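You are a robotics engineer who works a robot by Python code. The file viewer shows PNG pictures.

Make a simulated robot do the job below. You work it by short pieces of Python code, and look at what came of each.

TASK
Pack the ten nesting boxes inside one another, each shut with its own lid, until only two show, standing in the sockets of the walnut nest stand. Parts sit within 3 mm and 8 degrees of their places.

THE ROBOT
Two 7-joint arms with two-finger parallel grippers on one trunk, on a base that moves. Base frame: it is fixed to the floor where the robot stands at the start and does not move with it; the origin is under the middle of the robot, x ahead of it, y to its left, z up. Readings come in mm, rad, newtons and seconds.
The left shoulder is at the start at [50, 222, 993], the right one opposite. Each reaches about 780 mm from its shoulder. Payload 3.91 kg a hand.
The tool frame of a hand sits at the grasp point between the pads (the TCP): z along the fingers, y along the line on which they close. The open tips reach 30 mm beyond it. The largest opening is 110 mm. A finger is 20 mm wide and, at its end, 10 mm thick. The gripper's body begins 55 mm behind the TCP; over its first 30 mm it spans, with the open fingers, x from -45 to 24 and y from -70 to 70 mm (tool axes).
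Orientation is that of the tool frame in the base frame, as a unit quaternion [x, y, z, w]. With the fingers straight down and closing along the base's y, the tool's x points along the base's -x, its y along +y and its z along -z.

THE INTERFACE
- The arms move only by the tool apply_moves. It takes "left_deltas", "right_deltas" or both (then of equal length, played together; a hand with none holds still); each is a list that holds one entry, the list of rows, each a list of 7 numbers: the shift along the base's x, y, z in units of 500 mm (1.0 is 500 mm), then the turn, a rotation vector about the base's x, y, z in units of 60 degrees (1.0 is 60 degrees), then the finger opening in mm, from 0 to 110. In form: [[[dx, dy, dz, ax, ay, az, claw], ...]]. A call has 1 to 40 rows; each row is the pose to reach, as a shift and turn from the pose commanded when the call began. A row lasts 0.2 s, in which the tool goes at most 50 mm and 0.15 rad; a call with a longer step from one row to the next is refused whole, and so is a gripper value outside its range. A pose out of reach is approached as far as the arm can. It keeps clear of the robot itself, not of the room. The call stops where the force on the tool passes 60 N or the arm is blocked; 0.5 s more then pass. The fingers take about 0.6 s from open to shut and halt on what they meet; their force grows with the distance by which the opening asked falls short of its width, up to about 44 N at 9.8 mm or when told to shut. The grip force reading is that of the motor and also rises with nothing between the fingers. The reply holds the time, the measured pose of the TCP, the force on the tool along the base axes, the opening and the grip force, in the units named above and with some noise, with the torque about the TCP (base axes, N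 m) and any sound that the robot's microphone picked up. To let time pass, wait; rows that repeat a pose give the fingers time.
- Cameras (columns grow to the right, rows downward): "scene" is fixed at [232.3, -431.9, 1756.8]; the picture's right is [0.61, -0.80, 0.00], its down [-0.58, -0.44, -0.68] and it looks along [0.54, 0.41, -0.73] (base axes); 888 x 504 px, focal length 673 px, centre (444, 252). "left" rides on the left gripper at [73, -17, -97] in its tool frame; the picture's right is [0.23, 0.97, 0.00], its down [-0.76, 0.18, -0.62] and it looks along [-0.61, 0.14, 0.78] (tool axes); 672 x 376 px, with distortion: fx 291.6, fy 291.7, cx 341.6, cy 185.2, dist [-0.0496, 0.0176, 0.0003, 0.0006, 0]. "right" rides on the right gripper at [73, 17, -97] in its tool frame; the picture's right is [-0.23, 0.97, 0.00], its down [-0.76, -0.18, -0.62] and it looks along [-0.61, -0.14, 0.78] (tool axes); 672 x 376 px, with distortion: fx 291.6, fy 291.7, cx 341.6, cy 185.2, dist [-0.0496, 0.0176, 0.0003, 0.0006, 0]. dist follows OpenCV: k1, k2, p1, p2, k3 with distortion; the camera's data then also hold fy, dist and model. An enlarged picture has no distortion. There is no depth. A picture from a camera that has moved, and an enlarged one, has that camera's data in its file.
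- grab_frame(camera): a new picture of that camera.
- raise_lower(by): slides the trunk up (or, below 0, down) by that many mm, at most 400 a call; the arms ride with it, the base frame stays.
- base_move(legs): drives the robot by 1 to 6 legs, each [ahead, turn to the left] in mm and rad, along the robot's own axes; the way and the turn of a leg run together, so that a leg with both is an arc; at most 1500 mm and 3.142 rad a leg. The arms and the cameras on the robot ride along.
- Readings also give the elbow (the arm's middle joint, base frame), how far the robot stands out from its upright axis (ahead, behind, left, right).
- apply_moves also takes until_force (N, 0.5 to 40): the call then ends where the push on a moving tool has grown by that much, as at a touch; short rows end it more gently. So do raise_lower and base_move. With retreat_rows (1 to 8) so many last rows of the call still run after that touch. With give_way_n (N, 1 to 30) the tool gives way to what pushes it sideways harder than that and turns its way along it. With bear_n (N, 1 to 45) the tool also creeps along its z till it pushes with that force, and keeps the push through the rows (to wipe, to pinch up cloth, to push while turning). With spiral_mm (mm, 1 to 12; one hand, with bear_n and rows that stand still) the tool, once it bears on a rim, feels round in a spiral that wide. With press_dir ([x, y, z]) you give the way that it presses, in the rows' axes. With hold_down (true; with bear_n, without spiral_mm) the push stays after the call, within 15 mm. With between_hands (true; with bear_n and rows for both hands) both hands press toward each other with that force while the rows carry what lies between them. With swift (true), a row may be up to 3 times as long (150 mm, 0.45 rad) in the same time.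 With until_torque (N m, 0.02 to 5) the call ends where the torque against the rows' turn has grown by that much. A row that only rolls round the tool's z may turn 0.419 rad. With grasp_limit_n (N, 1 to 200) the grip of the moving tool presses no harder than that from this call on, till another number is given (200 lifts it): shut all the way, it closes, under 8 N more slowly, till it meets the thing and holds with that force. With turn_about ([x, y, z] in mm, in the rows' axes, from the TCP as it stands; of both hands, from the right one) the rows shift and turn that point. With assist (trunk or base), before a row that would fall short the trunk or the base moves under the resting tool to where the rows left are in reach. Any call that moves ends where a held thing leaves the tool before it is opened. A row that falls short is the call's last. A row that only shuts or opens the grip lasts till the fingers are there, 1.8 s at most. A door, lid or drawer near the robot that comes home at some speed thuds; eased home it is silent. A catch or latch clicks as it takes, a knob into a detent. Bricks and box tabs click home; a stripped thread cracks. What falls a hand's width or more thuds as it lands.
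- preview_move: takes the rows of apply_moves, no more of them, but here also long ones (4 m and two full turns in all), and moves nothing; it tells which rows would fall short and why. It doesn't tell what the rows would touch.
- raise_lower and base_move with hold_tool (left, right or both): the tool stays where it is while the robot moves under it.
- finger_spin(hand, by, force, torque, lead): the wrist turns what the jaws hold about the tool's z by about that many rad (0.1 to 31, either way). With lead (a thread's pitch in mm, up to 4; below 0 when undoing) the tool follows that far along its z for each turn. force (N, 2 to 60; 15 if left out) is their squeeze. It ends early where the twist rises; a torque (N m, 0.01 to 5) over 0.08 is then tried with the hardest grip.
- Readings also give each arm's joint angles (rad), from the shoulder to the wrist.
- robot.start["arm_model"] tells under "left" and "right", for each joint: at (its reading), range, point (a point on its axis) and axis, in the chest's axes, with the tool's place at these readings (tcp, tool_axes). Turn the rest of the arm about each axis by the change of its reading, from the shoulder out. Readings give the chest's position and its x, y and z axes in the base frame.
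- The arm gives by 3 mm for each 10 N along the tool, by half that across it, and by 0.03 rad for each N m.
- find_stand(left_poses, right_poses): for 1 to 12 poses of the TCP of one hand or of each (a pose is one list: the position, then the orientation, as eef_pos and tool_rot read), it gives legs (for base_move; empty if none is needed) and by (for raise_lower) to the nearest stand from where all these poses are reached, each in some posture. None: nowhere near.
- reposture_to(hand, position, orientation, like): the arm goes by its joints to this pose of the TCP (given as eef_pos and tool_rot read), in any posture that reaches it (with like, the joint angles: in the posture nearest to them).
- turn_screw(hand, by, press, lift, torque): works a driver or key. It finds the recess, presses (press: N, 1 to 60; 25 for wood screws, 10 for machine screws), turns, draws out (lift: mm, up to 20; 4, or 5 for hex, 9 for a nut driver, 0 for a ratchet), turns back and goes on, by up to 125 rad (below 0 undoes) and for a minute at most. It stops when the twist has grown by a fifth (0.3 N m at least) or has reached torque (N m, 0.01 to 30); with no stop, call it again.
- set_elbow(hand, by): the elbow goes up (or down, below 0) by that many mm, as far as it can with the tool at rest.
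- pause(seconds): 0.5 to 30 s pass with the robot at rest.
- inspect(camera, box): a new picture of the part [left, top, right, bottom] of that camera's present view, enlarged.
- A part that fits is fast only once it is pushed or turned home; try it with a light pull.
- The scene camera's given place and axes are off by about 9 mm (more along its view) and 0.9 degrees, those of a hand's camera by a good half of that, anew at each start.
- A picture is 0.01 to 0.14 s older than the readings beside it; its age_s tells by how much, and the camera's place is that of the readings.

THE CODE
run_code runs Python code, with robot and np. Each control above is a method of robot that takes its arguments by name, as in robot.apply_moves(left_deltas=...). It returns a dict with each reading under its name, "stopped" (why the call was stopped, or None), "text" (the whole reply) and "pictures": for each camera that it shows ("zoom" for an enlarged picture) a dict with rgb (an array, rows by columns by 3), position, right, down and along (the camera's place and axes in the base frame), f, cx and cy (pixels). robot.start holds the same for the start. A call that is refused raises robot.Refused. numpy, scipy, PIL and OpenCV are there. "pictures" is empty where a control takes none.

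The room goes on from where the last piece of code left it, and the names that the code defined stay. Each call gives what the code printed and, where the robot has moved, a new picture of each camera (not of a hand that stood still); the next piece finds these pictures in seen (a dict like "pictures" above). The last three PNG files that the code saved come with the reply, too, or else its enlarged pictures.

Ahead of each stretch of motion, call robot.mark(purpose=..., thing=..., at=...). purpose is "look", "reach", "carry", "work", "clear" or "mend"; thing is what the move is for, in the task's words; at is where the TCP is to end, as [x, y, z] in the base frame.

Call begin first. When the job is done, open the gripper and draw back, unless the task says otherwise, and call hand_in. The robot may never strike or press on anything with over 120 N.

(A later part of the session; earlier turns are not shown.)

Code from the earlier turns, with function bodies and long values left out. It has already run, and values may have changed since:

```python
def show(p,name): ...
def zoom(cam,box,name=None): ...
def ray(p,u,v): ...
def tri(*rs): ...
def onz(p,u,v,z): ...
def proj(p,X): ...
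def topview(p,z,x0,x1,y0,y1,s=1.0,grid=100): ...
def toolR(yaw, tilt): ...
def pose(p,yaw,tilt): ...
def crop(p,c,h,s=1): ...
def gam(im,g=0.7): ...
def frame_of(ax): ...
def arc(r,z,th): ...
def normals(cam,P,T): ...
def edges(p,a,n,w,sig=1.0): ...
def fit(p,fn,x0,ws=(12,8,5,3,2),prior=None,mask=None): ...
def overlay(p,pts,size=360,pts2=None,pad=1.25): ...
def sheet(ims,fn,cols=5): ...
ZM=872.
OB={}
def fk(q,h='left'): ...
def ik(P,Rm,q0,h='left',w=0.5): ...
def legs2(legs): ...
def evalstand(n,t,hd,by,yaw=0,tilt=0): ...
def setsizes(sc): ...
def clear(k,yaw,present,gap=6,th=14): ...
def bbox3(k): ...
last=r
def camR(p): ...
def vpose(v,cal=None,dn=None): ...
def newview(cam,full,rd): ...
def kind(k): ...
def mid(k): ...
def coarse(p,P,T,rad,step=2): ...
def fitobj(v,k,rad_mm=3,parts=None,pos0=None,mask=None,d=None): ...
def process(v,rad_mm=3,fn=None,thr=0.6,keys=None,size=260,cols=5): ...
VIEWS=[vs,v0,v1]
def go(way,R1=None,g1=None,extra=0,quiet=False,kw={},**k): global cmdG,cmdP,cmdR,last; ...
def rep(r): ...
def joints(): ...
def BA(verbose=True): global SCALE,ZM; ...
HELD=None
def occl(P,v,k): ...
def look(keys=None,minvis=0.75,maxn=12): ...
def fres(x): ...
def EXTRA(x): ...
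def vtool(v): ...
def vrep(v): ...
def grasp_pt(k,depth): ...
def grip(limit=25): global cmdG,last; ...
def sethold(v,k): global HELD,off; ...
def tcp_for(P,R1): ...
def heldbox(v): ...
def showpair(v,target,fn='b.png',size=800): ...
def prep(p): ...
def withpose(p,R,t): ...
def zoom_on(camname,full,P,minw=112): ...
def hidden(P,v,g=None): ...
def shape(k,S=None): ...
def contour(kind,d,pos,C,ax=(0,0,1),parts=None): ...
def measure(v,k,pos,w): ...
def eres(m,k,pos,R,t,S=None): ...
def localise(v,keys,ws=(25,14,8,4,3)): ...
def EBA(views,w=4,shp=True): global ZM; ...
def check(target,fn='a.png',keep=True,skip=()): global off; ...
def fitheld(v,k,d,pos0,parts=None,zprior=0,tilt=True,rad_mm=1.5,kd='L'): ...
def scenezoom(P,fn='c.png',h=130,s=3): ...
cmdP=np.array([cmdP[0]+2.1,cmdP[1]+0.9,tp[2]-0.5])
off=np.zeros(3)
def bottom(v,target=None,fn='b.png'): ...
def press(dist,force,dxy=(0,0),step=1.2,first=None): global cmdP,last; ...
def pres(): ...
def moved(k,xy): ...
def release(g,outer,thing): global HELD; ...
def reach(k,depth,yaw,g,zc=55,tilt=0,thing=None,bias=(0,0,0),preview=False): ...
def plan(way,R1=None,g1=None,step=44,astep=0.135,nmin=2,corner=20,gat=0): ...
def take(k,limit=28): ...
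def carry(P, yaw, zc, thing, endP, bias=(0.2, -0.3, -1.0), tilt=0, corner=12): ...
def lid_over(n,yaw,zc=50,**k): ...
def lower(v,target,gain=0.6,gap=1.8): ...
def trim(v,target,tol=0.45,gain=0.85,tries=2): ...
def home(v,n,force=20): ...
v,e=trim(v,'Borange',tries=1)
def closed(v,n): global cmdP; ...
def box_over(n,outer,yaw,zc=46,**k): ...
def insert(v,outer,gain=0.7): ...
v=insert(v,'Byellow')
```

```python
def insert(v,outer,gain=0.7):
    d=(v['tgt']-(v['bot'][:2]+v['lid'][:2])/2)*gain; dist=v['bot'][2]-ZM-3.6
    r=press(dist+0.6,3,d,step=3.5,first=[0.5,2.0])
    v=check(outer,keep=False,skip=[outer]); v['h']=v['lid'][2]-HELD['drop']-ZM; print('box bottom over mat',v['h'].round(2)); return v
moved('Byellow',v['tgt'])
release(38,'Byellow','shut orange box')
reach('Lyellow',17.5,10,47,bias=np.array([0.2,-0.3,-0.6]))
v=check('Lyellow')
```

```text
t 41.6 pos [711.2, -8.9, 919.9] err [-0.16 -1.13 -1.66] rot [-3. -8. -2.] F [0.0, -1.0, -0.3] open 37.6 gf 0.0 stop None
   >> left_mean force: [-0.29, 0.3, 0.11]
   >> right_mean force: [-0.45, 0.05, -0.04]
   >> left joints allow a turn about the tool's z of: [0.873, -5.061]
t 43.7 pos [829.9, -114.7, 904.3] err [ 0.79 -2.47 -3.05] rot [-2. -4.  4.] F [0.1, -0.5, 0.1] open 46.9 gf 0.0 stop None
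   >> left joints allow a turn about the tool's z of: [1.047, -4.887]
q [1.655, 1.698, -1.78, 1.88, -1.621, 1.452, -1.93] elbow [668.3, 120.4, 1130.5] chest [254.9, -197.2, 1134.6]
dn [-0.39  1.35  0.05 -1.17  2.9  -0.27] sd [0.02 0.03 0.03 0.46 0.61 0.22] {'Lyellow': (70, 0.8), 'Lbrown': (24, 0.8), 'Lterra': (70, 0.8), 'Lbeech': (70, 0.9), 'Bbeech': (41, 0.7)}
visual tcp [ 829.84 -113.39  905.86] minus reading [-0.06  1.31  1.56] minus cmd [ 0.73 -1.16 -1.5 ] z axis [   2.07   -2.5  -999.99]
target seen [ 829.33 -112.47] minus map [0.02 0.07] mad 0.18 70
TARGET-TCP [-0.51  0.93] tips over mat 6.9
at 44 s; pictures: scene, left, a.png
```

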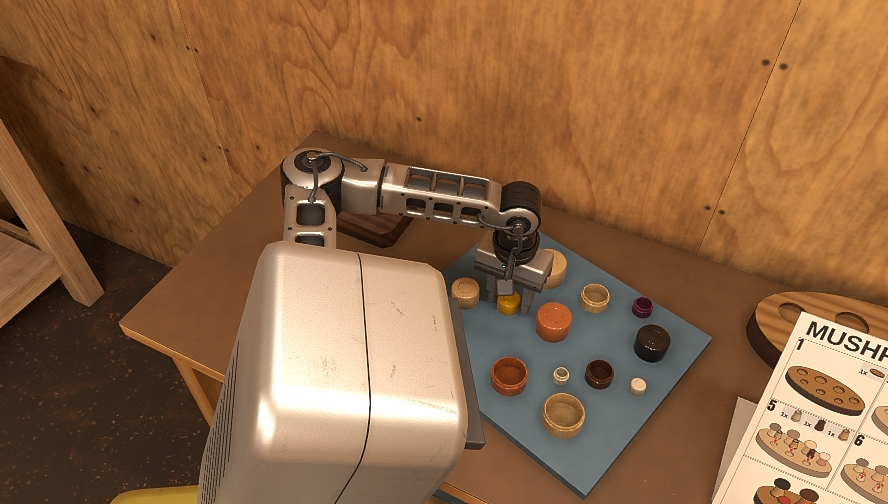

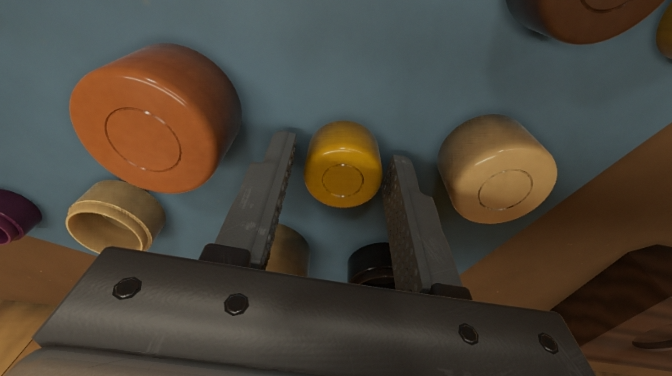

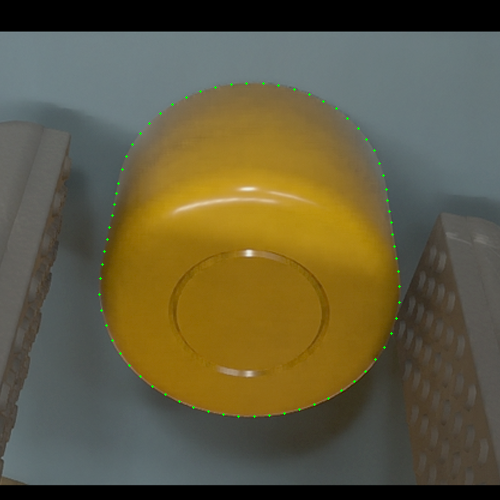

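```python
take('Lyellow',42)
lid_over('yellow',10,zc=48)
v=check('Byellow')
if np.linalg.norm(v['tgt']-v['lid'][:2])<2.5 and np.linalg.norm(v['tgt']-OB['Byellow']['pos'][:2])<0.4:
    lower(v,'Byellow',0.55); v=check('Byellow')
```

```text
t 44.7 pos [829.7, -114.5, 904.3] err [ 0.59 -2.27 -3.05] rot [-2. -4.  4.] F [0.6, 0.5, 0.6] open 35.4 gf 43.7 stop None
   >> left_mean force: [-0.18, 0.07, 0.06]
   >> right_mean force: [0.06, -0.04, 0.26]
   >> left joints allow a turn about the tool's z of: [1.047, -4.887]
dn [-0.48  1.37  0.08 -1.26  2.24 -0.55] sd [0.02 0.04 0.03 0.51 0.62 0.24] {'Lbrown': (24, 0.8), 'Lterra': (70, 0.5), 'Lbeech': (70, 0.8), 'Bbeech': (40, 0.6)}
visual tcp [ 829.7  -113.18  905.82] minus reading [-0.    1.32  1.52] minus cmd [ 0.59 -0.95 -1.54] z axis [   3.26   -2.87 -999.99]
held Lyellow in tool [ 0.07  0.11 36.86] moved [ 0.42 -0.66  0.  ] tilt fit [0.63 0.3 ] mad 0.4 54
t 46.9 pos [709.3, -10.7, 945.8] err [-0.79 -2.55 -1.96] rot [-4. -4.  4.] F [0.6, 0.1, -0.4] open 35.4 gf 43.8 stop None
   >> left joints allow a turn about the tool's z of: [0.873, -5.061]
q [1.712, 2.292, -1.627, 2.34, -1.604, 1.669, -2.065] elbow [516.2, 203.9, 1106.9] chest [254.3, -197.5, 1133.9]
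dn [-0.82  0.27  0.28  1.14  1.91  1.82] sd [0.06 0.05 0.08 0.7  0.88 0.25] {'Byellow': (56, 0.4), 'Lbrown': (69, 0.3), 'Lbeech': (25, 0.5), 'Lterra': (35, 0.6)}
visual tcp [708.56  -8.96 946.17] minus reading [-0.74  1.74  0.37] minus cmd [-1.53 -0.82 -1.59] z axis [   2.24   -2.48 -999.99]
lid at [708.49  -8.97 909.32] slip [-0.06 -0.01  0.  ] tilt % [1.23 1.05] mad 0.41 49
target seen [710.2   -8.36] minus map [-0.   -0.01] mad 0.21 55
MAP-LID [  1.71   0.62 -40.36] SEEN-LID [1.71 0.61] gap over rim 18.7
t 48.2 pos [711.3, -11.1, 928.5] err [ 0.27 -3.29 -2.36] rot [-2. -4.  4.] F [-0.1, 0.1, -0.2] open 35.4 gf 44.4 stop None
   >> left joints allow a turn about the tool's z of: [0.873, -5.061]
dn [-0.46 -0.23  0.81 -0.95 -0.53  0.37] sd [0.08 0.07 0.09 1.1  1.28 0.43] {'Byellow': (33, 0.3), 'Lbrown': (69, 0.5), 'Lterra': (25, 0.8)}
visual tcp [710.19  -9.36 929.65] minus reading [-1.11  1.74  1.15] minus cmd [-0.84 -1.55 -1.21] z axis [   2.77   -1.62 -999.99]
lid at [710.15  -9.36 892.79] slip [-0.05 -0.03  0.  ] tilt % [0.87 0.35] mad 0.5 54
target seen [710.19  -8.36] minus map [-0.01 -0.02] mad 0.21 36
MAP-LID [  0.06   1.01 -23.83] SEEN-LID [0.05 1.  ] gap over rim 2.17
at 48 s; pictures: scene, left, a.png
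```

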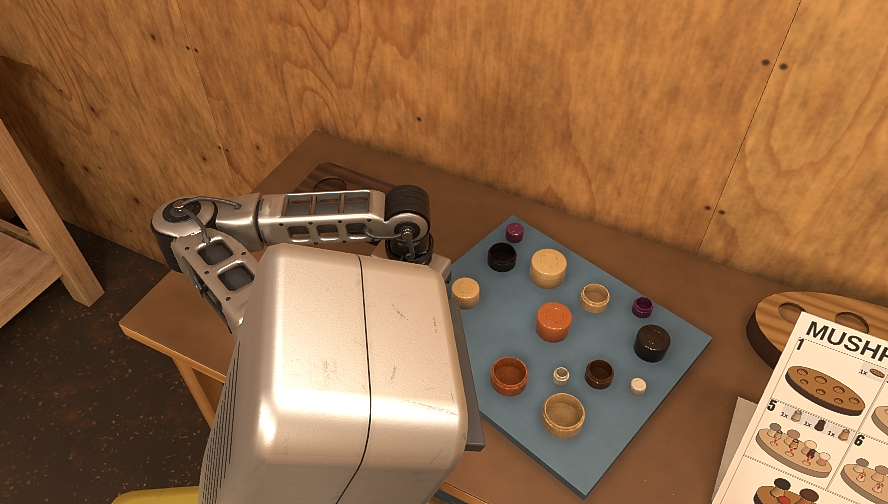

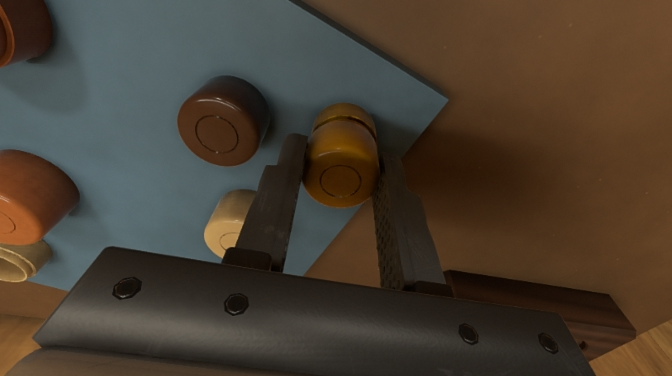

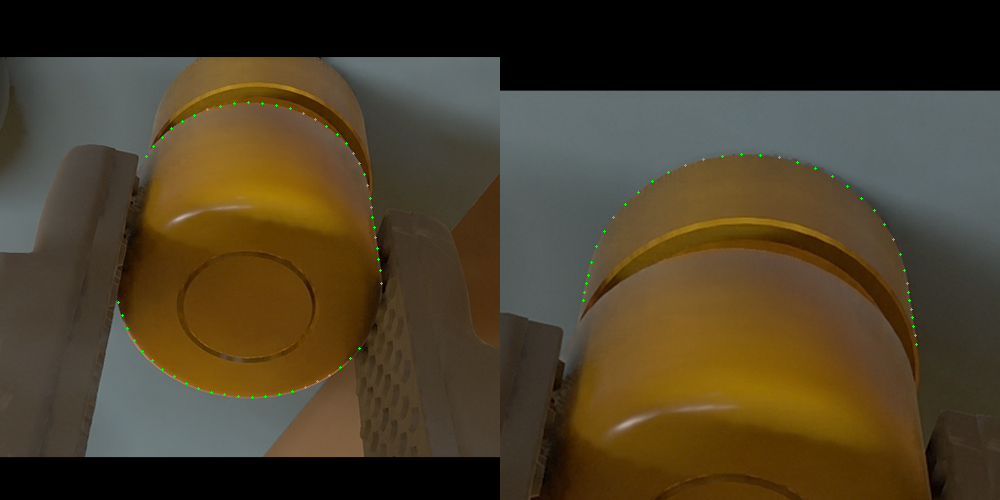

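```python
v,e=trim(v,'Byellow',tries=1,gain=0.75)
if e<0.55: v,r=home(v,'yellow',22)
```

```text
t 48.9 pos [712.1, -9.2, 929.1] err [ 1.04 -2.14 -0.89] rot [-3. -6.  4.] F [-0.6, -0.3, -0.6] open 35.4 gf 44.1 stop None
   >> left joints allow a turn about the tool's z of: [0.873, -5.061]
dn [-0.49  1.19  0.14  0.36  0.46  1.05] sd [0.07 0.06 0.09 0.94 1.14 0.4 ] {'Byellow': (38, 0.4), 'Lbrown': (69, 0.5), 'Lterra': (25, 0.7)}
visual tcp [710.76  -8.15 929.67] minus reading [-1.34  1.05  0.57] minus cmd [-0.3  -1.08 -0.32] z axis [   3.57   -1.7  -999.99]
lid at [710.75  -8.13 892.81] slip [-0.06 -0.02  0.  ] tilt % [1.09 1.24] mad 0.5 51
target seen [710.2   -8.36] minus map [-0.   -0.01] mad 0.2 38
MAP-LID [ -0.54  -0.22 -23.85] SEEN-LID [-0.55 -0.23] gap over rim 2.19
at 49 s; pictures: scene, a.png
```

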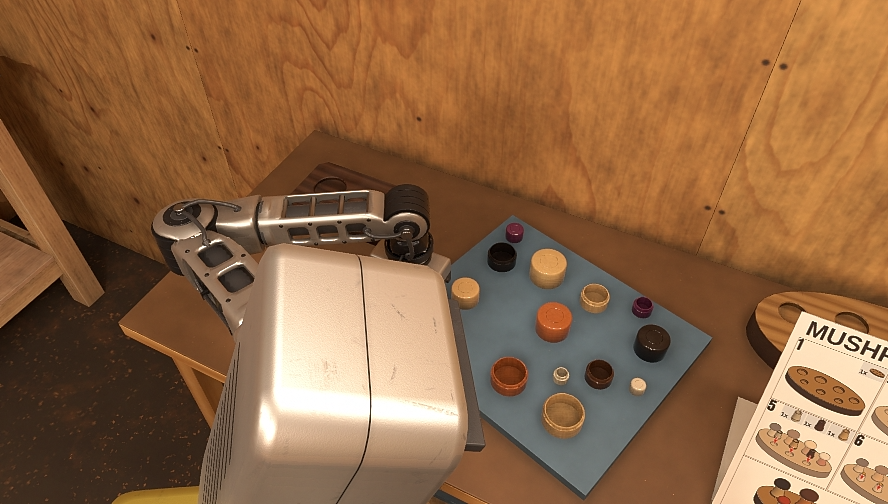

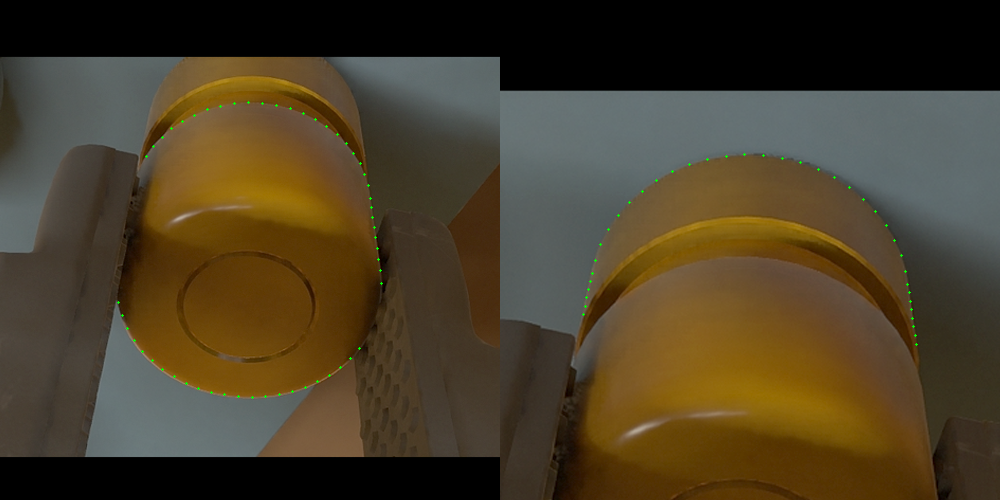

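```python
v,r=home(v,'yellow',22)
```

```text
t 52.0 pos [712.1, -7.8, 921.5] err [ 1.37 -0.6  -0.8 ] rot [-3. -6.  4.] F [0.1, -0.3, 4.0] open 35.4 gf 44.2 stop stopped in row 13 (left hand): the force on the tool changed by as much as was asked; the commanded pose now lies on the row's line, as far along as the tool got
   >> left joints allow a turn about the tool's z of: [0.873, -5.061]
   >> heard: snap
   >> stopped in row 13 (left hand): the force on the tool changed by as much as was asked; the commanded pose now lies on the row's line, as far along as the tool got
dn [ 0.13  0.37  0.7  -0.23 -0.12  0.05] sd [0.14 0.08 0.14 1.45 1.48 1.49] {'Lbrown': (69, 0.5)}
visual tcp [711.93  -7.65 922.46] minus reading [-0.17  0.15  0.96] minus cmd [ 1.19 -0.45  0.16] z axis [   5.7    -1.16 -999.98]
lid at [712.06  -7.58 885.61] slip [0.01 0.01 0.  ] tilt % [0.88 1.11] mad 0.45 52
target seen [711.71  -7.77] minus map [1.51 0.58] mad 0.12 30
MAP-LID [ -1.86  -0.77 -16.64] SEEN-LID [-0.35 -0.19] gap over rim -5.01
at 52 s; pictures: scene, left, a.png, b.png
```

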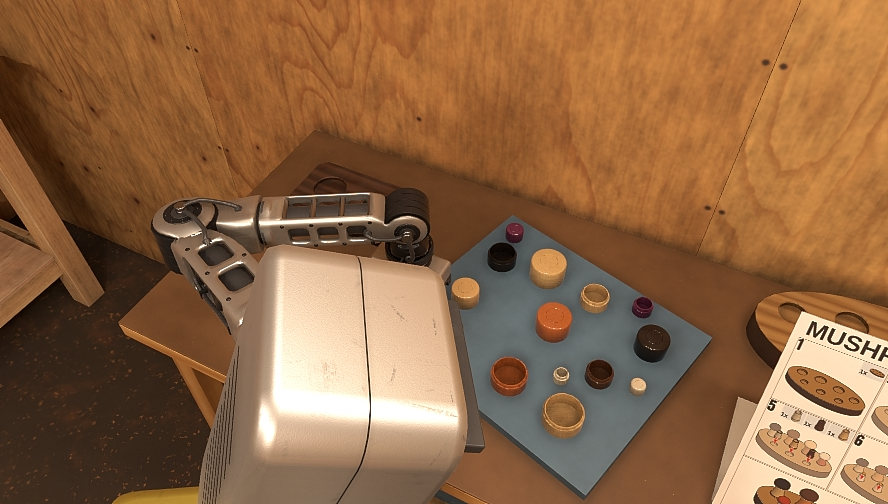

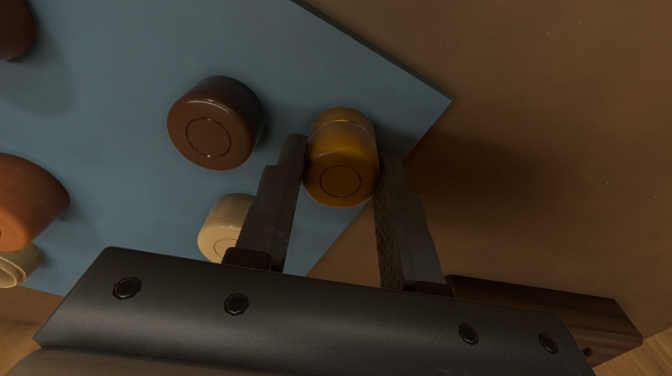

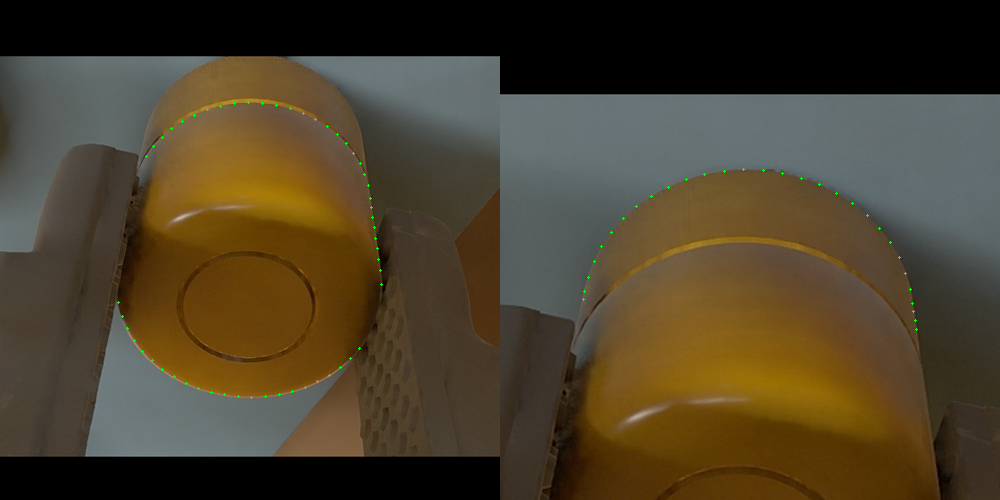

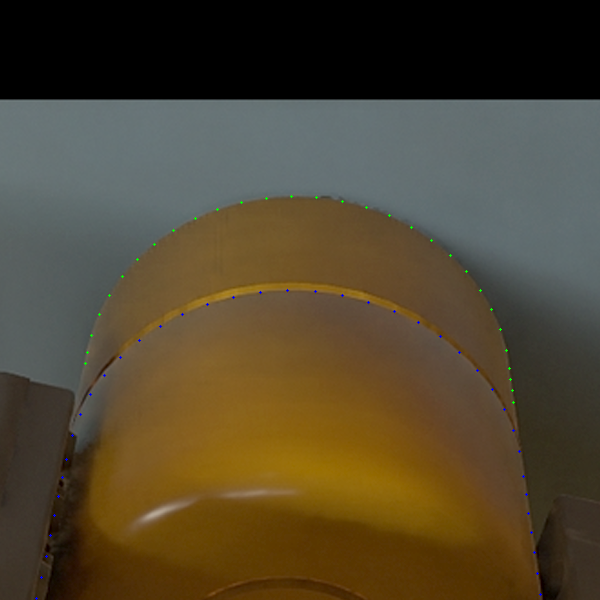

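```python
closed(v,'yellow')
box_over('yellow','beech',10,zc=55)
v=check('Bbeech'); bottom(v,'Bbeech')
```

```text
lid in tool [ 0.07  0.11 36.86] -> [ 0.06  0.12 36.84] mad 0.43 52 lid-body [0.35 0.19]
t 55.7 pos [921.8, -222.6, 948.1] err [-0.68 -1.5  -3.03] rot [-2. -4.  4.] F [0.3, 0.0, -0.4] open 35.4 gf 44.2 stop None
   >> left joints allow a turn about the tool's z of: [0.873, -4.887]
q [1.536, 1.225, -1.504, 1.333, -1.593, 1.597, -2.007] elbow [736.2, 6.1, 1129.7] chest [254.3, -197.5, 1134.4]
dn [-0.9   0.28  0.59 -0.41  1.17  1.01] sd [0.04 0.03 0.03 0.24 0.54 0.15] {'Bbeech': (64, 0.7), 'Lterra': (33, 0.9), 'Lblack': (32, 0.9), 'Bpurple': (86, 0.5), 'Loak': (57, 0.7), 'Bblack': (83, 1.2), 'Lpurple': (70, 1.3)}
visual tcp [ 921.63 -221.27  950.22] minus reading [-0.17  1.33  2.12] minus cmd [-0.85 -0.17 -0.9 ] z axis [   2.67   -1.72 -999.99]
lid at [ 921.72 -221.23  913.38] slip [ 0.08 -0.01  0.  ] tilt % [1.18 0.38] mad 0.34 53
target seen [ 922.61 -221.31] minus map [ 0.01 -0.02] mad 0.22 59
MAP-LID [  0.87  -0.06 -44.42] SEEN-LID [ 0.88 -0.08] gap over rim 3.6
box bottom [ 921.25 -221.48  896.72] minus lid [-0.48 -0.25] mad 0.05 24
MAP-BOTTOM [  1.35   0.19 -27.76]
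at 56 s; pictures: scene, left, a.png, b.png
```

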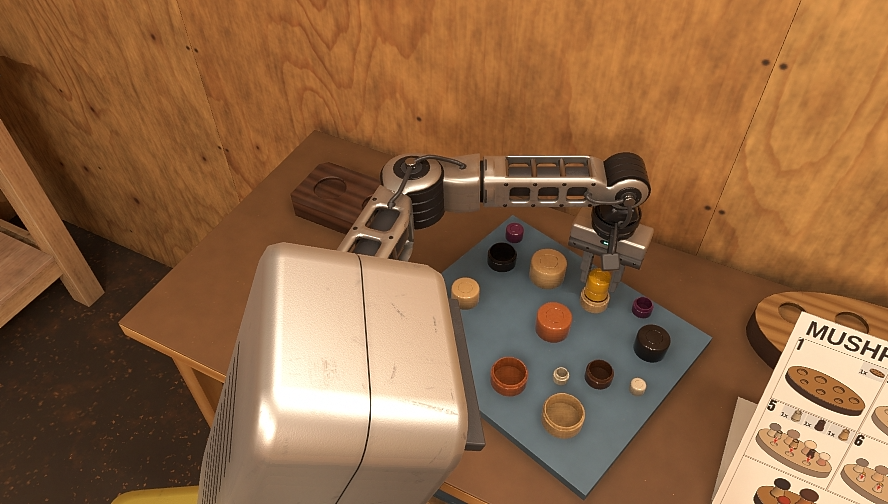

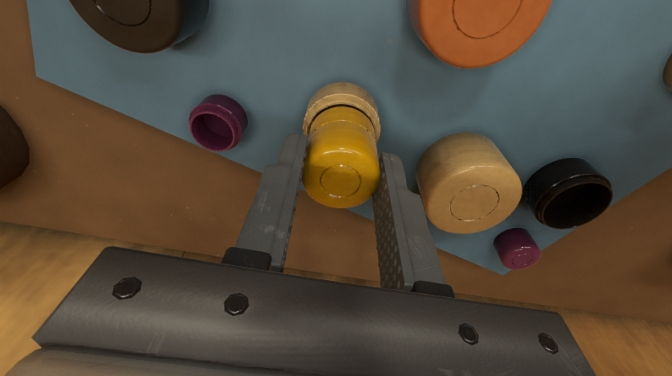

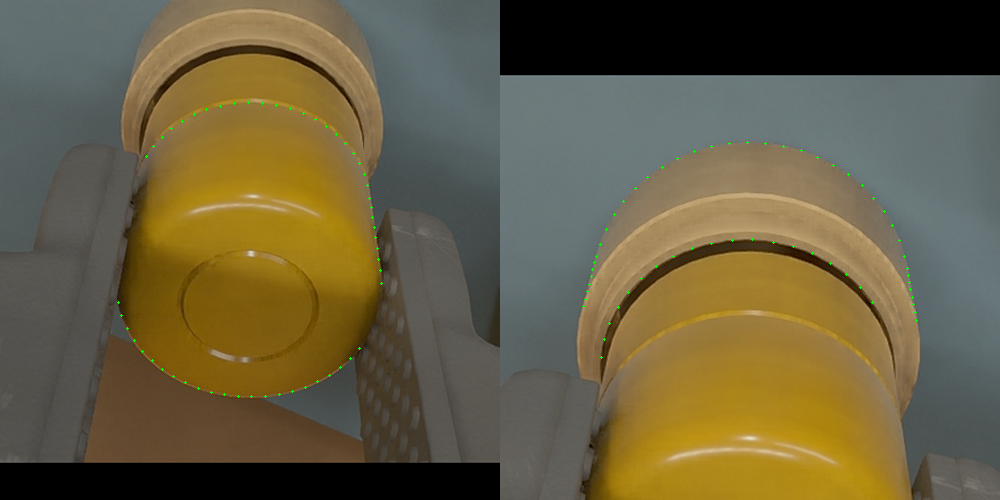

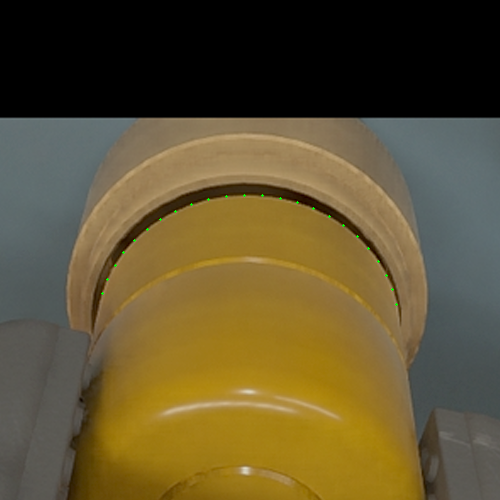

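```python
v=insert(v,'Bbeech',0.6)
if v['h']<4.4:
    moved('Bbeech',v['tgt'])
    release(48,'Bbeech','shut yellow box')
    reach('Lbeech',23,10,57,zc=60,bias=np.array([0.2,-0.6,-1.0]))
    v=check('Lbeech','b.png')
```

```text
t 57.8 pos [925.2, -223.1, 924.3] err [ 2.05 -2.03 -2.06] rot [-3. -6.  4.] F [1.0, 0.0, 0.8] open 35.4 gf 43.9 stop None
   >> left joints allow a turn about the tool's z of: [0.873, -4.887]
dn [ 0.61 -0.12 -0.86  1.25  0.28  0.27] sd [0.03 0.03 0.03 0.23 0.49 0.15] {'Lterra': (34, 0.8), 'Lblack': (31, 0.8), 'Bpurple': (87, 0.5), 'Loak': (53, 0.7), 'Bblack': (78, 0.8), 'Lpurple': (57, 1.0)}
visual tcp [ 923.98 -221.9   926.02] minus reading [-1.22  1.2   1.72] minus cmd [ 0.83 -0.83 -0.34] z axis [    2.06    -1.63 -1000.  ]
lid at [ 924.21 -221.74  889.18] slip [0.23 0.11 0.  ] tilt % [9.34 4.45] mad 0.55 44
target seen [ 923.39 -221.81] minus map [ 0.79 -0.52] mad 0.23 52
MAP-LID [ -1.61   0.45 -20.22] SEEN-LID [-0.82 -0.07] gap over rim -20.6
box bottom over mat 3.56
t 58.4 pos [925.3, -223.0, 923.8] err [ 2.15 -1.93 -2.56] rot [-2. -4.  4.] F [0.3, -0.5, 0.5] open 48.3 gf 0.0 stop None
   >> left_mean force: [-0.04, -0.12, 0.48]
   >> right_mean force: [0.2, 0.04, 0.04]
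   >> left joints allow a turn about the tool's z of: [0.873, -4.887]
t 61.2 pos [799.7, -47.2, 905.9] err [-0.68 -2.23 -1.86] rot [-2. -4.  2.] F [-1.0, -0.6, 0.1] open 57.5 gf 0.0 stop None
   >> left joints allow a turn about the tool's z of: [0.873, -5.061]
q [1.51, 1.944, -1.658, 2.005, -1.613, 1.428, -2.051] elbow [609.2, 164.7, 1134.3] chest [254.7, -197.1, 1133.8]
dn [-1.26  0.94 -0.51  0.68  0.67 -0.96] sd [0.08 0.05 0.09 0.89 1.82 0.59] {'Lbeech': (70, 0.7), 'Lterra': (36, 0.5)}
visual tcp [799.29 -46.18 905.97] minus reading [-0.41  1.02  0.07] minus cmd [-1.1  -1.2  -1.79] z axis [    1.55    -1.97 -1000.  ]
target seen [800.58 -45.58] minus map [-0. -0.] mad 0.25 70
TARGET-TCP [1.29 0.6 ] tips over mat 7.01
at 61 s; pictures: scene, left, a.png, b.png
```

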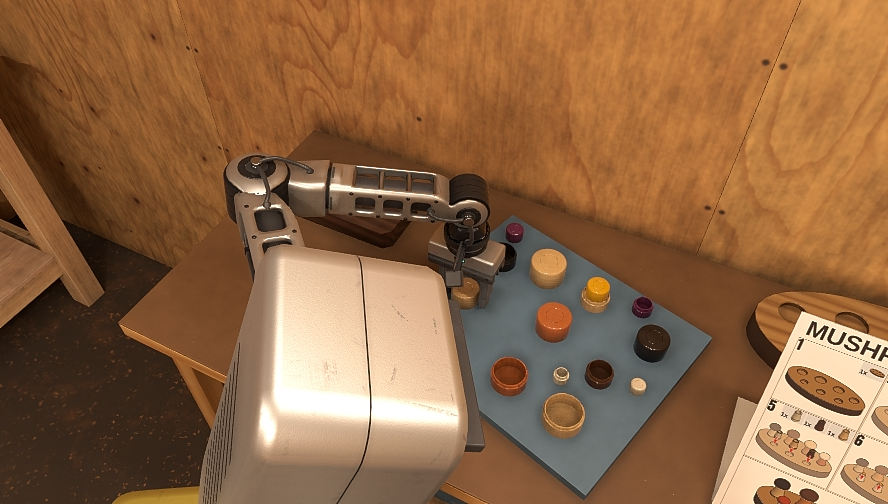

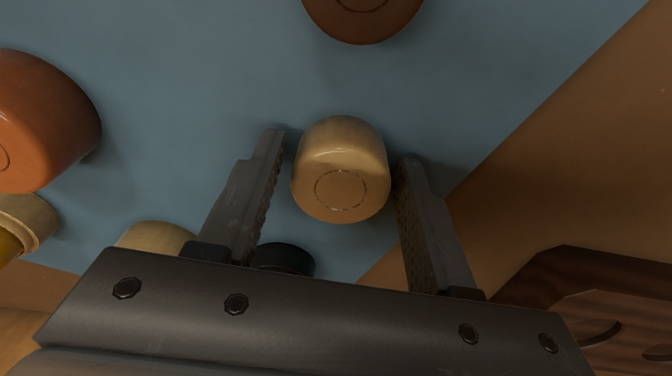

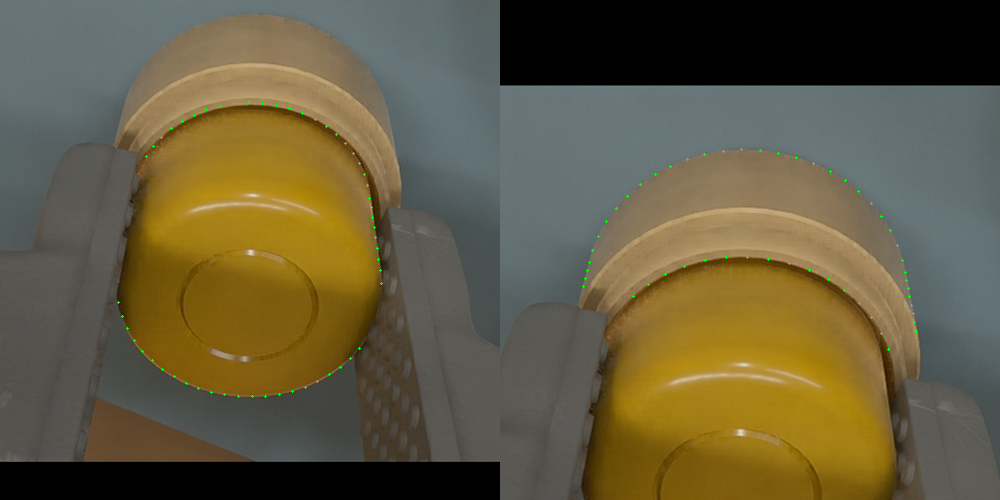

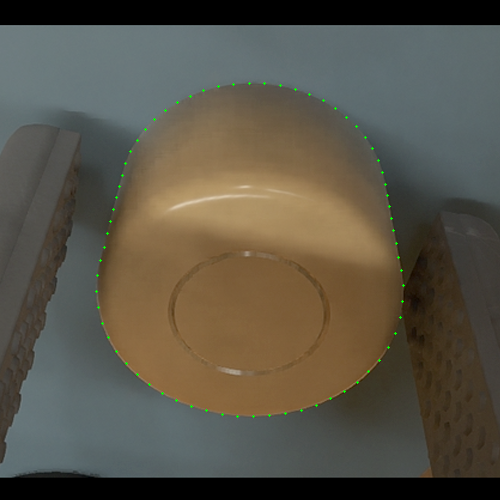

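```python
def take(k,vpre,limit=42):
    global HELD,off
    grip(limit)
    v=look(keys=[k],minvis=0.25,maxn=9); oth=[j for j in v['z'] if j!=k]
    if len(oth)>=3: localise(v,oth)
    else:
        for a in('R','t','tcp','dn'): v[a]=vpre[a].copy()
    vrep(v); f=sethold(v,k)
    f3=fitheld(v,k,OB[k],f['x'][:3],tilt=False,zprior=30,rad_mm=0); print('free z check',f3['x'][:3]-f['x'][:3])
def release(g,outer,thing):
    global HELD
    robot.mark(purpose='clear',thing=thing,at=[float(a) for a in cmdP+[0,0,40]])
    if outer[0]=='B': OB[outer]['Htot']=3.6+HELD['drop']+HELD['H']; OB[outer]['inner']=HELD['k']
    HELD=None
    return go([cmdP.copy()],None,g,nmin=1)
def over_and_down(n,yaw,zc,**k):
    lid_over(n,yaw,zc=zc,**k); t='B'+n
    v=check(t)
    if np.linalg.norm(v['tgt']-v['lid'][:2])<2.5 and np.linalg.norm(v['tgt']-OB[t]['pos'][:2])<0.4:
        lower(v,t,0.55); v=check(t)
    return v
take('Lbeech',v)
v=over_and_down('beech',10,56,bias=(0,-0.6,-1.0))
```

```text
t 62.2 pos [799.8, -47.5, 905.8] err [-0.58 -2.53 -1.96] rot [-2. -4.  2.] F [0.3, 0.6, -0.2] open 44.4 gf 43.7 stop None
   >> left_mean force: [-0.01, 0.29, -0.25]
   >> right_mean force: [0.18, 0.19, -0.37]
   >> left joints allow a turn about the tool's z of: [0.873, -5.061]
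visual tcp [799.29 -46.18 905.97] minus reading [-0.41  1.02  0.07] minus cmd [-1.1  -1.2  -1.79] z axis [    1.55    -1.97 -1000.  ]
held Lbeech in tool [-1.45  0.14 37.01] moved [ 0.16 -0.28  0.  ] tilt fit [0.36 0.82] mad 0.35 52
free z check [-0.22 -0.14  0.41]
t 65.3 pos [924.1, -222.7, 955.3] err [ 2.11 -1.1  -0.62] rot [-2. -4.  2.] F [-0.2, 0.8, -1.5] open 44.4 gf 44.6 stop None
   >> left joints allow a turn about the tool's z of: [0.873, -4.887]
q [1.55, 1.218, -1.503, 1.321, -1.592, 1.613, -2.014] elbow [741.0, -1.4, 1132.4] chest [255.4, -197.3, 1134.0]
dn [-0.88  0.85 -0.14  0.54  2.18  0.95] sd [0.05 0.03 0.03 0.25 0.56 0.14] {'Bbeech': (62, 0.5), 'Lterra': (33, 1.3), 'Lblack': (30, 1.1), 'Bpurple': (88, 0.4), 'Loak': (58, 0.7), 'Bblack': (83, 1.1), 'Lpurple': (70, 1.1)}
visual tcp [ 923.01 -222.46  955.72] minus reading [-1.09  0.24  0.42] minus cmd [ 1.03 -0.86 -0.2 ] z axis [    0.82    -1.4  -1000.  ]
lid at [ 924.4  -222.16  918.71] slip [-0.04 -0.04  0.  ] tilt % [0.13 0.31] mad 0.43 51
target seen [ 923.4  -221.81] minus map [ 0.01 -0.  ] mad 0.2 61
MAP-LID [ -1.02   0.35 -49.75] SEEN-LID [-1.01  0.35] gap over rim 25.58
t 66.7 pos [921.0, -223.5, 929.8] err [-0.43 -2.1  -2.34] rot [-2. -4.  2.] F [0.8, -0.2, -0.6] open 44.4 gf 44.2 stop None
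   >> left joints allow a turn about the tool's z of: [0.873, -4.887]
dn [ 0.5   0.13 -0.06  0.74  0.6   0.74] sd [0.04 0.03 0.03 0.25 0.49 0.17] {'Bbeech': (33, 2.5), 'Lterra': (35, 1.1), 'Lblack': (33, 0.9), 'Bpurple': (87, 0.4), 'Loak': (49, 0.8), 'Bblack': (79, 1.1), 'Lpurple': (67, 1.1)}
visual tcp [ 921.25 -222.54  930.51] minus reading [0.25 0.96 0.71] minus cmd [-0.19 -1.13 -1.63] z axis [    1.01    -0.82 -1000.  ]
lid at [ 922.67 -222.2   893.5 ] slip [-0.02 -0.03  0.  ] tilt % [0.18 0.15] mad 0.37 49
target seen [ 923.17 -221.95] minus map [-0.22 -0.14] mad 0.1 33
MAP-LID [  0.72   0.39 -24.54] SEEN-LID [0.51 0.25] gap over rim 0.38
at 67 s; pictures: scene, left, a.png
```

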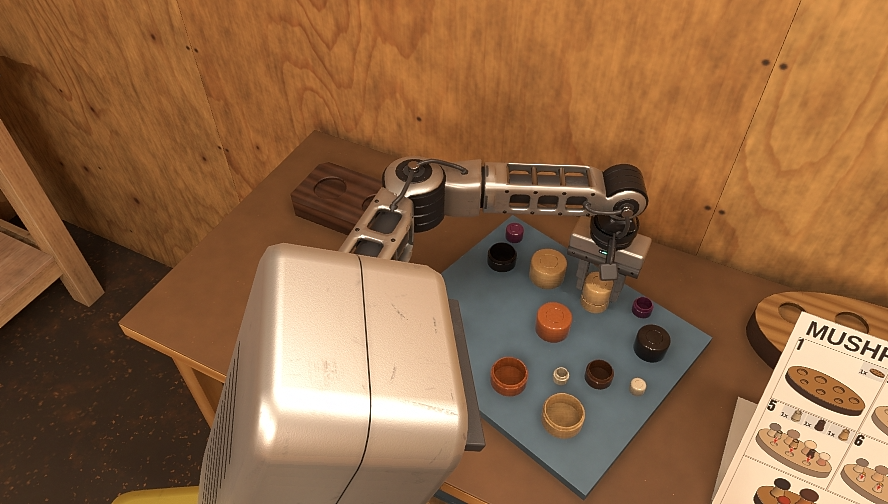

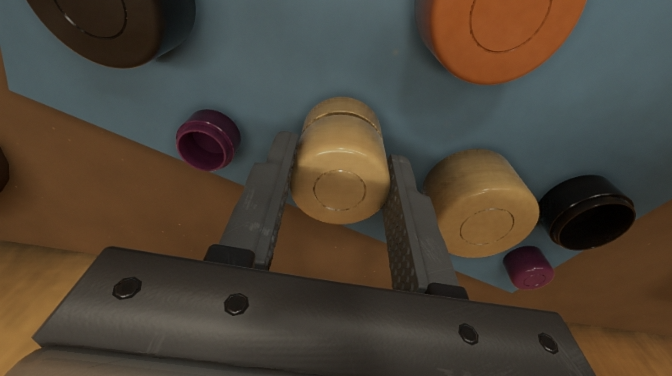

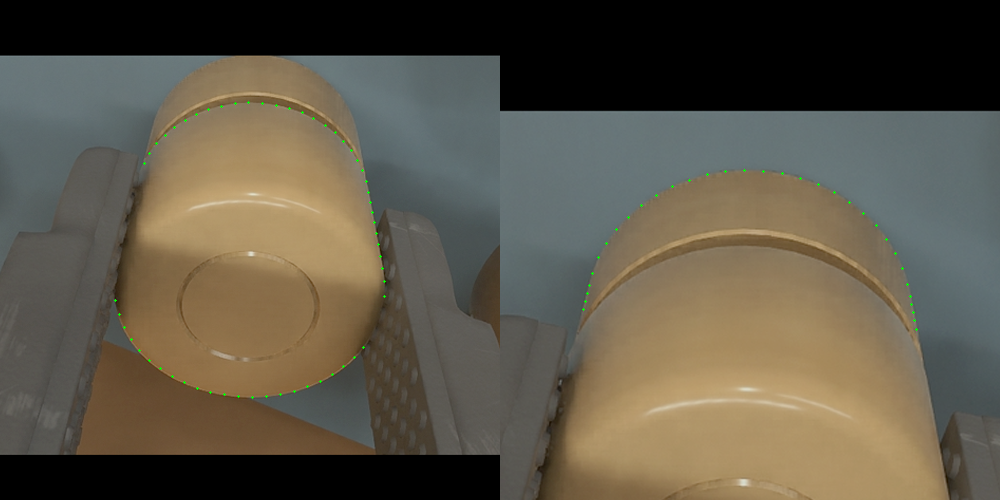

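```python
VIEWS.pop()
def home(v,n,force=22):
    target='B'+n; gap=v['lid'][2]-ZM-OB[target]['H']; d=(v['tgt']-v['lid'][:2])*0.6
    robot.mark(purpose='work',thing=n+' lid, pressed home on its box',at=[float(a) for a in cmdP-[0,0,gap+5]])
    r=press(gap+5+18,force,d,step=1.5,first=[max(0.1,min(0.8,gap/2))])
    v=check(target,keep=False,skip=[target]); showpair(v,target,size=600); return v,r
v,r=home(v,'beech',22)
```

```text
t 70.3 pos [923.5, -222.9, 925.9] err [ 1.76 -1.65 -0.8 ] rot [ -3. -10.   2.] F [1.0, 0.1, 3.8] open 44.4 gf 44.0 stop stopped in row 15 (left hand): the force on the tool changed by as much as was asked; the commanded pose now lies on the row's line, as far along as the tool got
   >> left joints allow a turn about the tool's z of: [0.873, -4.887]
   >> heard: snap
   >> stopped in row 15 (left hand): the force on the tool changed by as much as was asked; the commanded pose now lies on the row's line, as far along as the tool got
dn [-0.   -0.33 -1.02 -0.35  1.17  0.93] sd [0.04 0.03 0.02 0.24 0.51 0.16] {'Lterra': (35, 0.7), 'Lblack': (31, 0.7), 'Bpurple': (86, 0.5), 'Loak': (50, 0.8), 'Bblack': (78, 0.9), 'Lpurple': (54, 1.3)}
visual tcp [ 922.31 -222.45  925.46] minus reading [-1.19  0.45 -0.44] minus cmd [ 0.57 -1.19 -1.24] z axis [   8.96   -4.93 -999.95]
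lid at [ 924.01 -222.2   888.46] slip [-0.03  0.04  0.  ] tilt % [-0.69  0.84] mad 0.37 50
target seen [ 923.94 -222.48] minus map [ 0.55 -0.67] mad 0.08 30
MAP-LID [ -0.62   0.39 -19.5 ] SEEN-LID [-0.07 -0.28] gap over rim -4.67
at 70 s; pictures: scene, left, a.png, b.png
```

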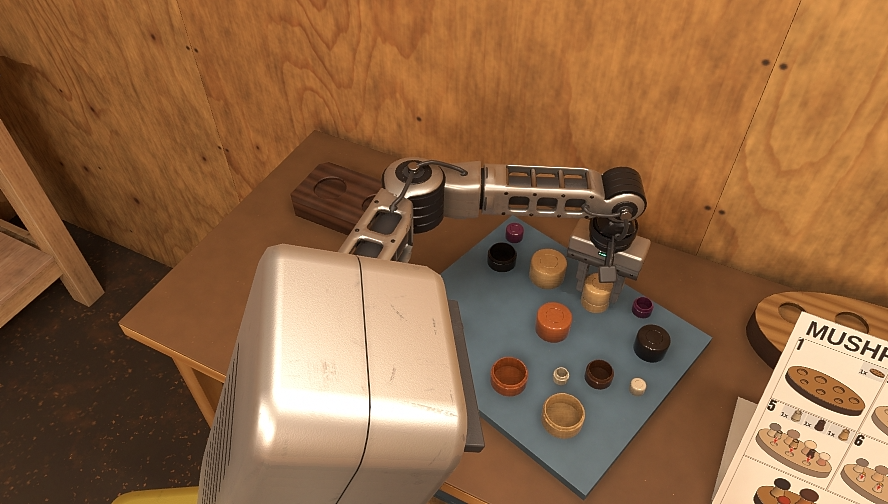

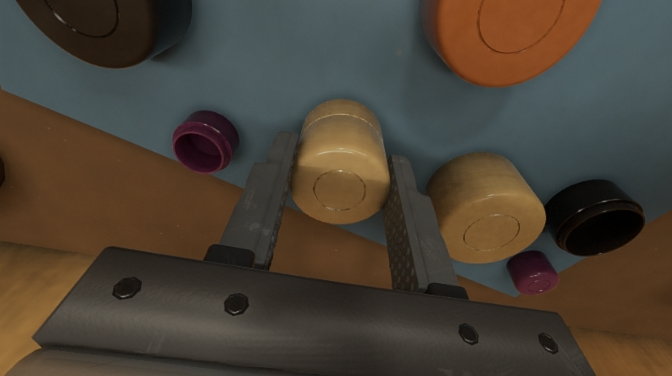

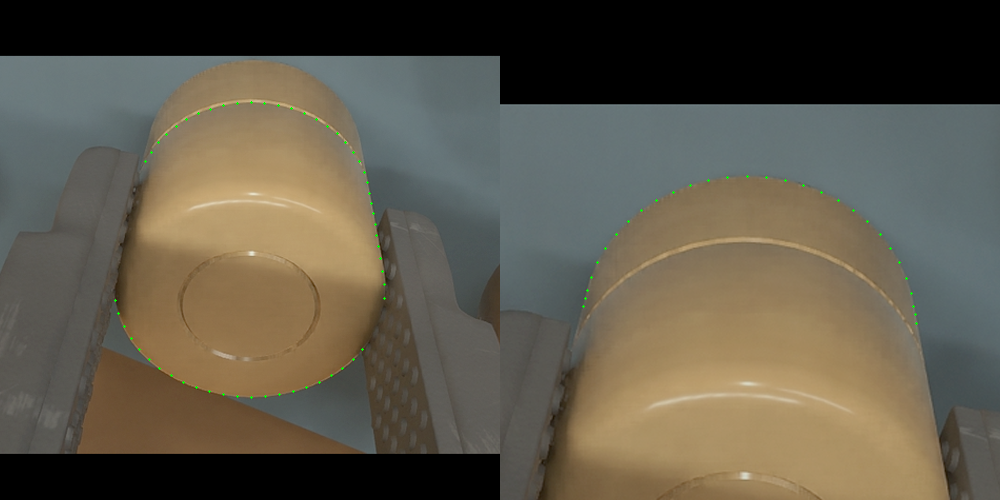

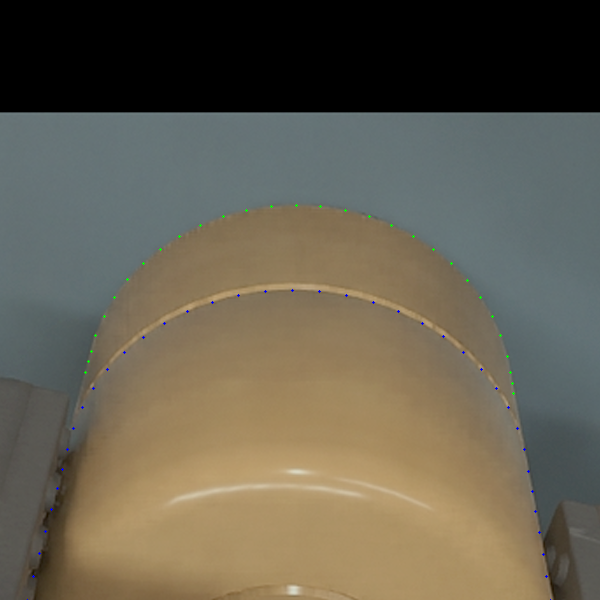

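```python
closed(v,'beech')
box_over('beech','terra',10,zc=54,bias=(-0.3,-0.6,-1.0))
v=check('Bterra'); bottom(v,'Bterra')
```

```text
lid in tool [-1.45  0.14 37.01] -> [-1.65  0.36 37.34] mad 0.74 44 lid-body [0.27 0.49]
t 73.5 pos [711.6, -192.5, 954.2] err [ 0.81 -2.17 -2.44] rot [-4. -2.  2.] F [0.0, 0.8, 0.1] open 44.4 gf 43.8 stop None
   >> left joints allow a turn about the tool's z of: [1.571, -4.363]
q [1.477, 1.581, -1.433, 2.297, -1.545, 1.6, -1.4] elbow [687.4, 95.5, 1133.9] chest [255.4, -197.3, 1134.0]
dn [-0.82 -0.09 -1.55 -0.24 -0.65 -0.55] sd [0.03 0.03 0.03 0.27 0.44 0.15] {'Bterra': (64, 0.4), 'Boak': (64, 1.1), 'Bcream': (77, 0.4), 'Lbrown': (70, 0.6), 'Bbrown': (88, 0.6), 'Lcream': (70, 1.8), 'Lblack': (28, 0.8)}
visual tcp [ 710.9  -191.9   955.18] minus reading [-0.7   0.6   0.98] minus cmd [ 0.11 -1.57 -1.46] z axis [    1.61    -1.96 -1000.  ]
lid at [ 712.6  -191.45  917.84] slip [ 0.08 -0.11  0.  ] tilt % [-0.1   0.13] mad 0.48 48
target seen [ 712.05 -190.29] minus map [-0.  0.] mad 0.12 59
MAP-LID [ -0.54   1.16 -48.87] SEEN-LID [-0.55  1.16] gap over rim 3.04
box bottom [ 712.1  -191.79  898.67] minus lid [-0.5  -0.33] mad 0.07 24
MAP-BOTTOM [ -0.04   1.49 -29.71]
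at 74 s; pictures: scene, left, a.png, b.png
```

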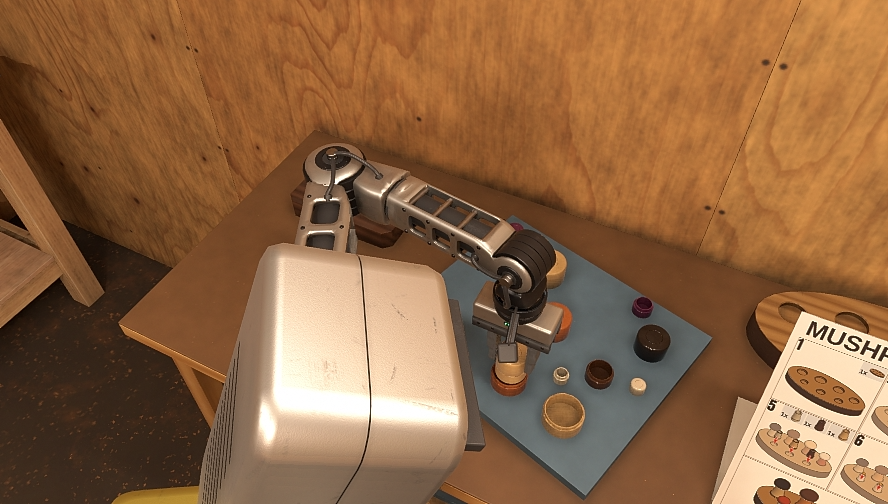

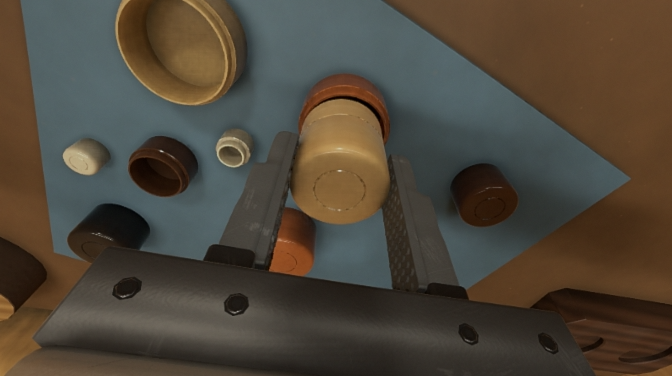

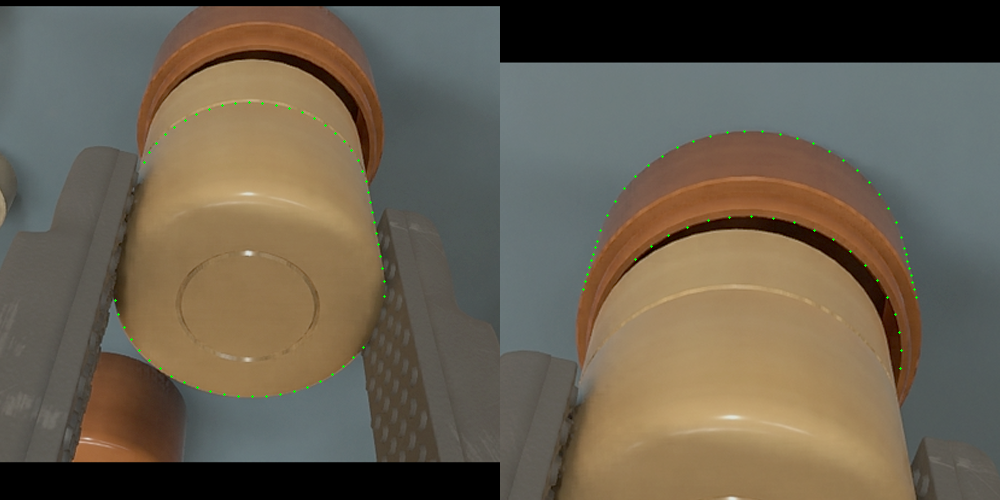

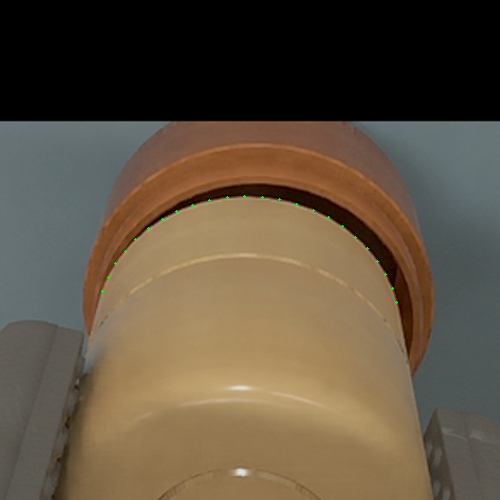

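```python
v=insert(v,'Bterra',0.7)
if v['h']<4.4:
    moved('Bterra',v['tgt'])
    release(58,'Bterra','shut beech box')
    reach('Lterra',29,20,67,zc=68,bias=np.array([0.2,-0.8,-1.2]),thing='terracotta lid')
    v=check('Lterra','b.png')
```

```text
t 75.9 pos [710.6, -193.4, 927.8] err [ 0.02 -3.99 -2.13] rot [-2. -4.  2.] F [0.3, -0.1, 1.0] open 44.4 gf 43.9 stop None
   >> left joints allow a turn about the tool's z of: [1.571, -4.363]
dn [-0.5   1.22 -1.13  1.39  0.54 -0.39] sd [0.03 0.04 0.04 0.32 0.6  0.19] {'Boak': (70, 0.9), 'Bcream': (67, 0.5), 'Lbrown': (70, 0.9), 'Bbrown': (88, 0.5), 'Lcream': (70, 1.7)}
visual tcp [ 710.11 -190.65  928.89] minus reading [-0.49  2.75  1.09] minus cmd [-0.48 -1.24 -1.04] z axis [    2.29    -1.6  -1000.  ]
lid at [ 711.96 -190.12  891.55] slip [ 0.2  -0.05  0.  ] tilt % [11.57 10.07] mad 0.69 43
target seen [ 711.72 -189.92] minus map [-0.34  0.37] mad 0.11 54
MAP-LID [  0.1   -0.18 -22.59] SEEN-LID [-0.23  0.2 ] gap over rim -23.24
box bottom over mat 3.43
t 76.5 pos [710.6, -193.4, 927.8] err [ 0.02 -3.99 -2.13] rot [-2. -4.  2.] F [0.6, -0.1, -0.3] open 57.5 gf 0.1 stop None
   >> left_mean force: [0.3, 0.16, 0.02]
   >> right_mean force: [-0.04, -0.01, -0.15]
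   >> left joints allow a turn about the tool's z of: [1.571, -4.363]
t 78.7 pos [835.2, -195.2, 904.4] err [ 0.12 -2.56 -3.06] rot [-1. -6.  3.] F [0.1, 0.4, 0.3] open 66.7 gf 0.1 stop None
   >> left joints allow a turn about the tool's z of: [1.396, -4.538]
q [1.333, 1.454, -1.44, 1.798, -1.627, 1.471, -1.593] elbow [709.2, 64.7, 1122.5] chest [255.4, -197.3, 1134.0]
dn [-0.4   0.79  0.21  4.13 -9.82 -0.29] sd [0.06 0.05 0.08 0.85 0.83 0.39] {'Lterra': (70, 0.6), 'Lblack': (34, 1.2), 'Bpurple': (43, 1.5)}
visual tcp [ 834.65 -193.57  905.45] minus reading [-0.55  1.63  1.05] minus cmd [-0.42 -0.93 -2.02] z axis [  14.98    1.75 -999.89]
target seen [ 835.3  -193.44] minus map [0.02 0.  ] mad 0.2 70
TARGET-TCP [0.64 0.13] tips over mat 6.48
at 79 s; pictures: scene, left, a.png, b.png
```

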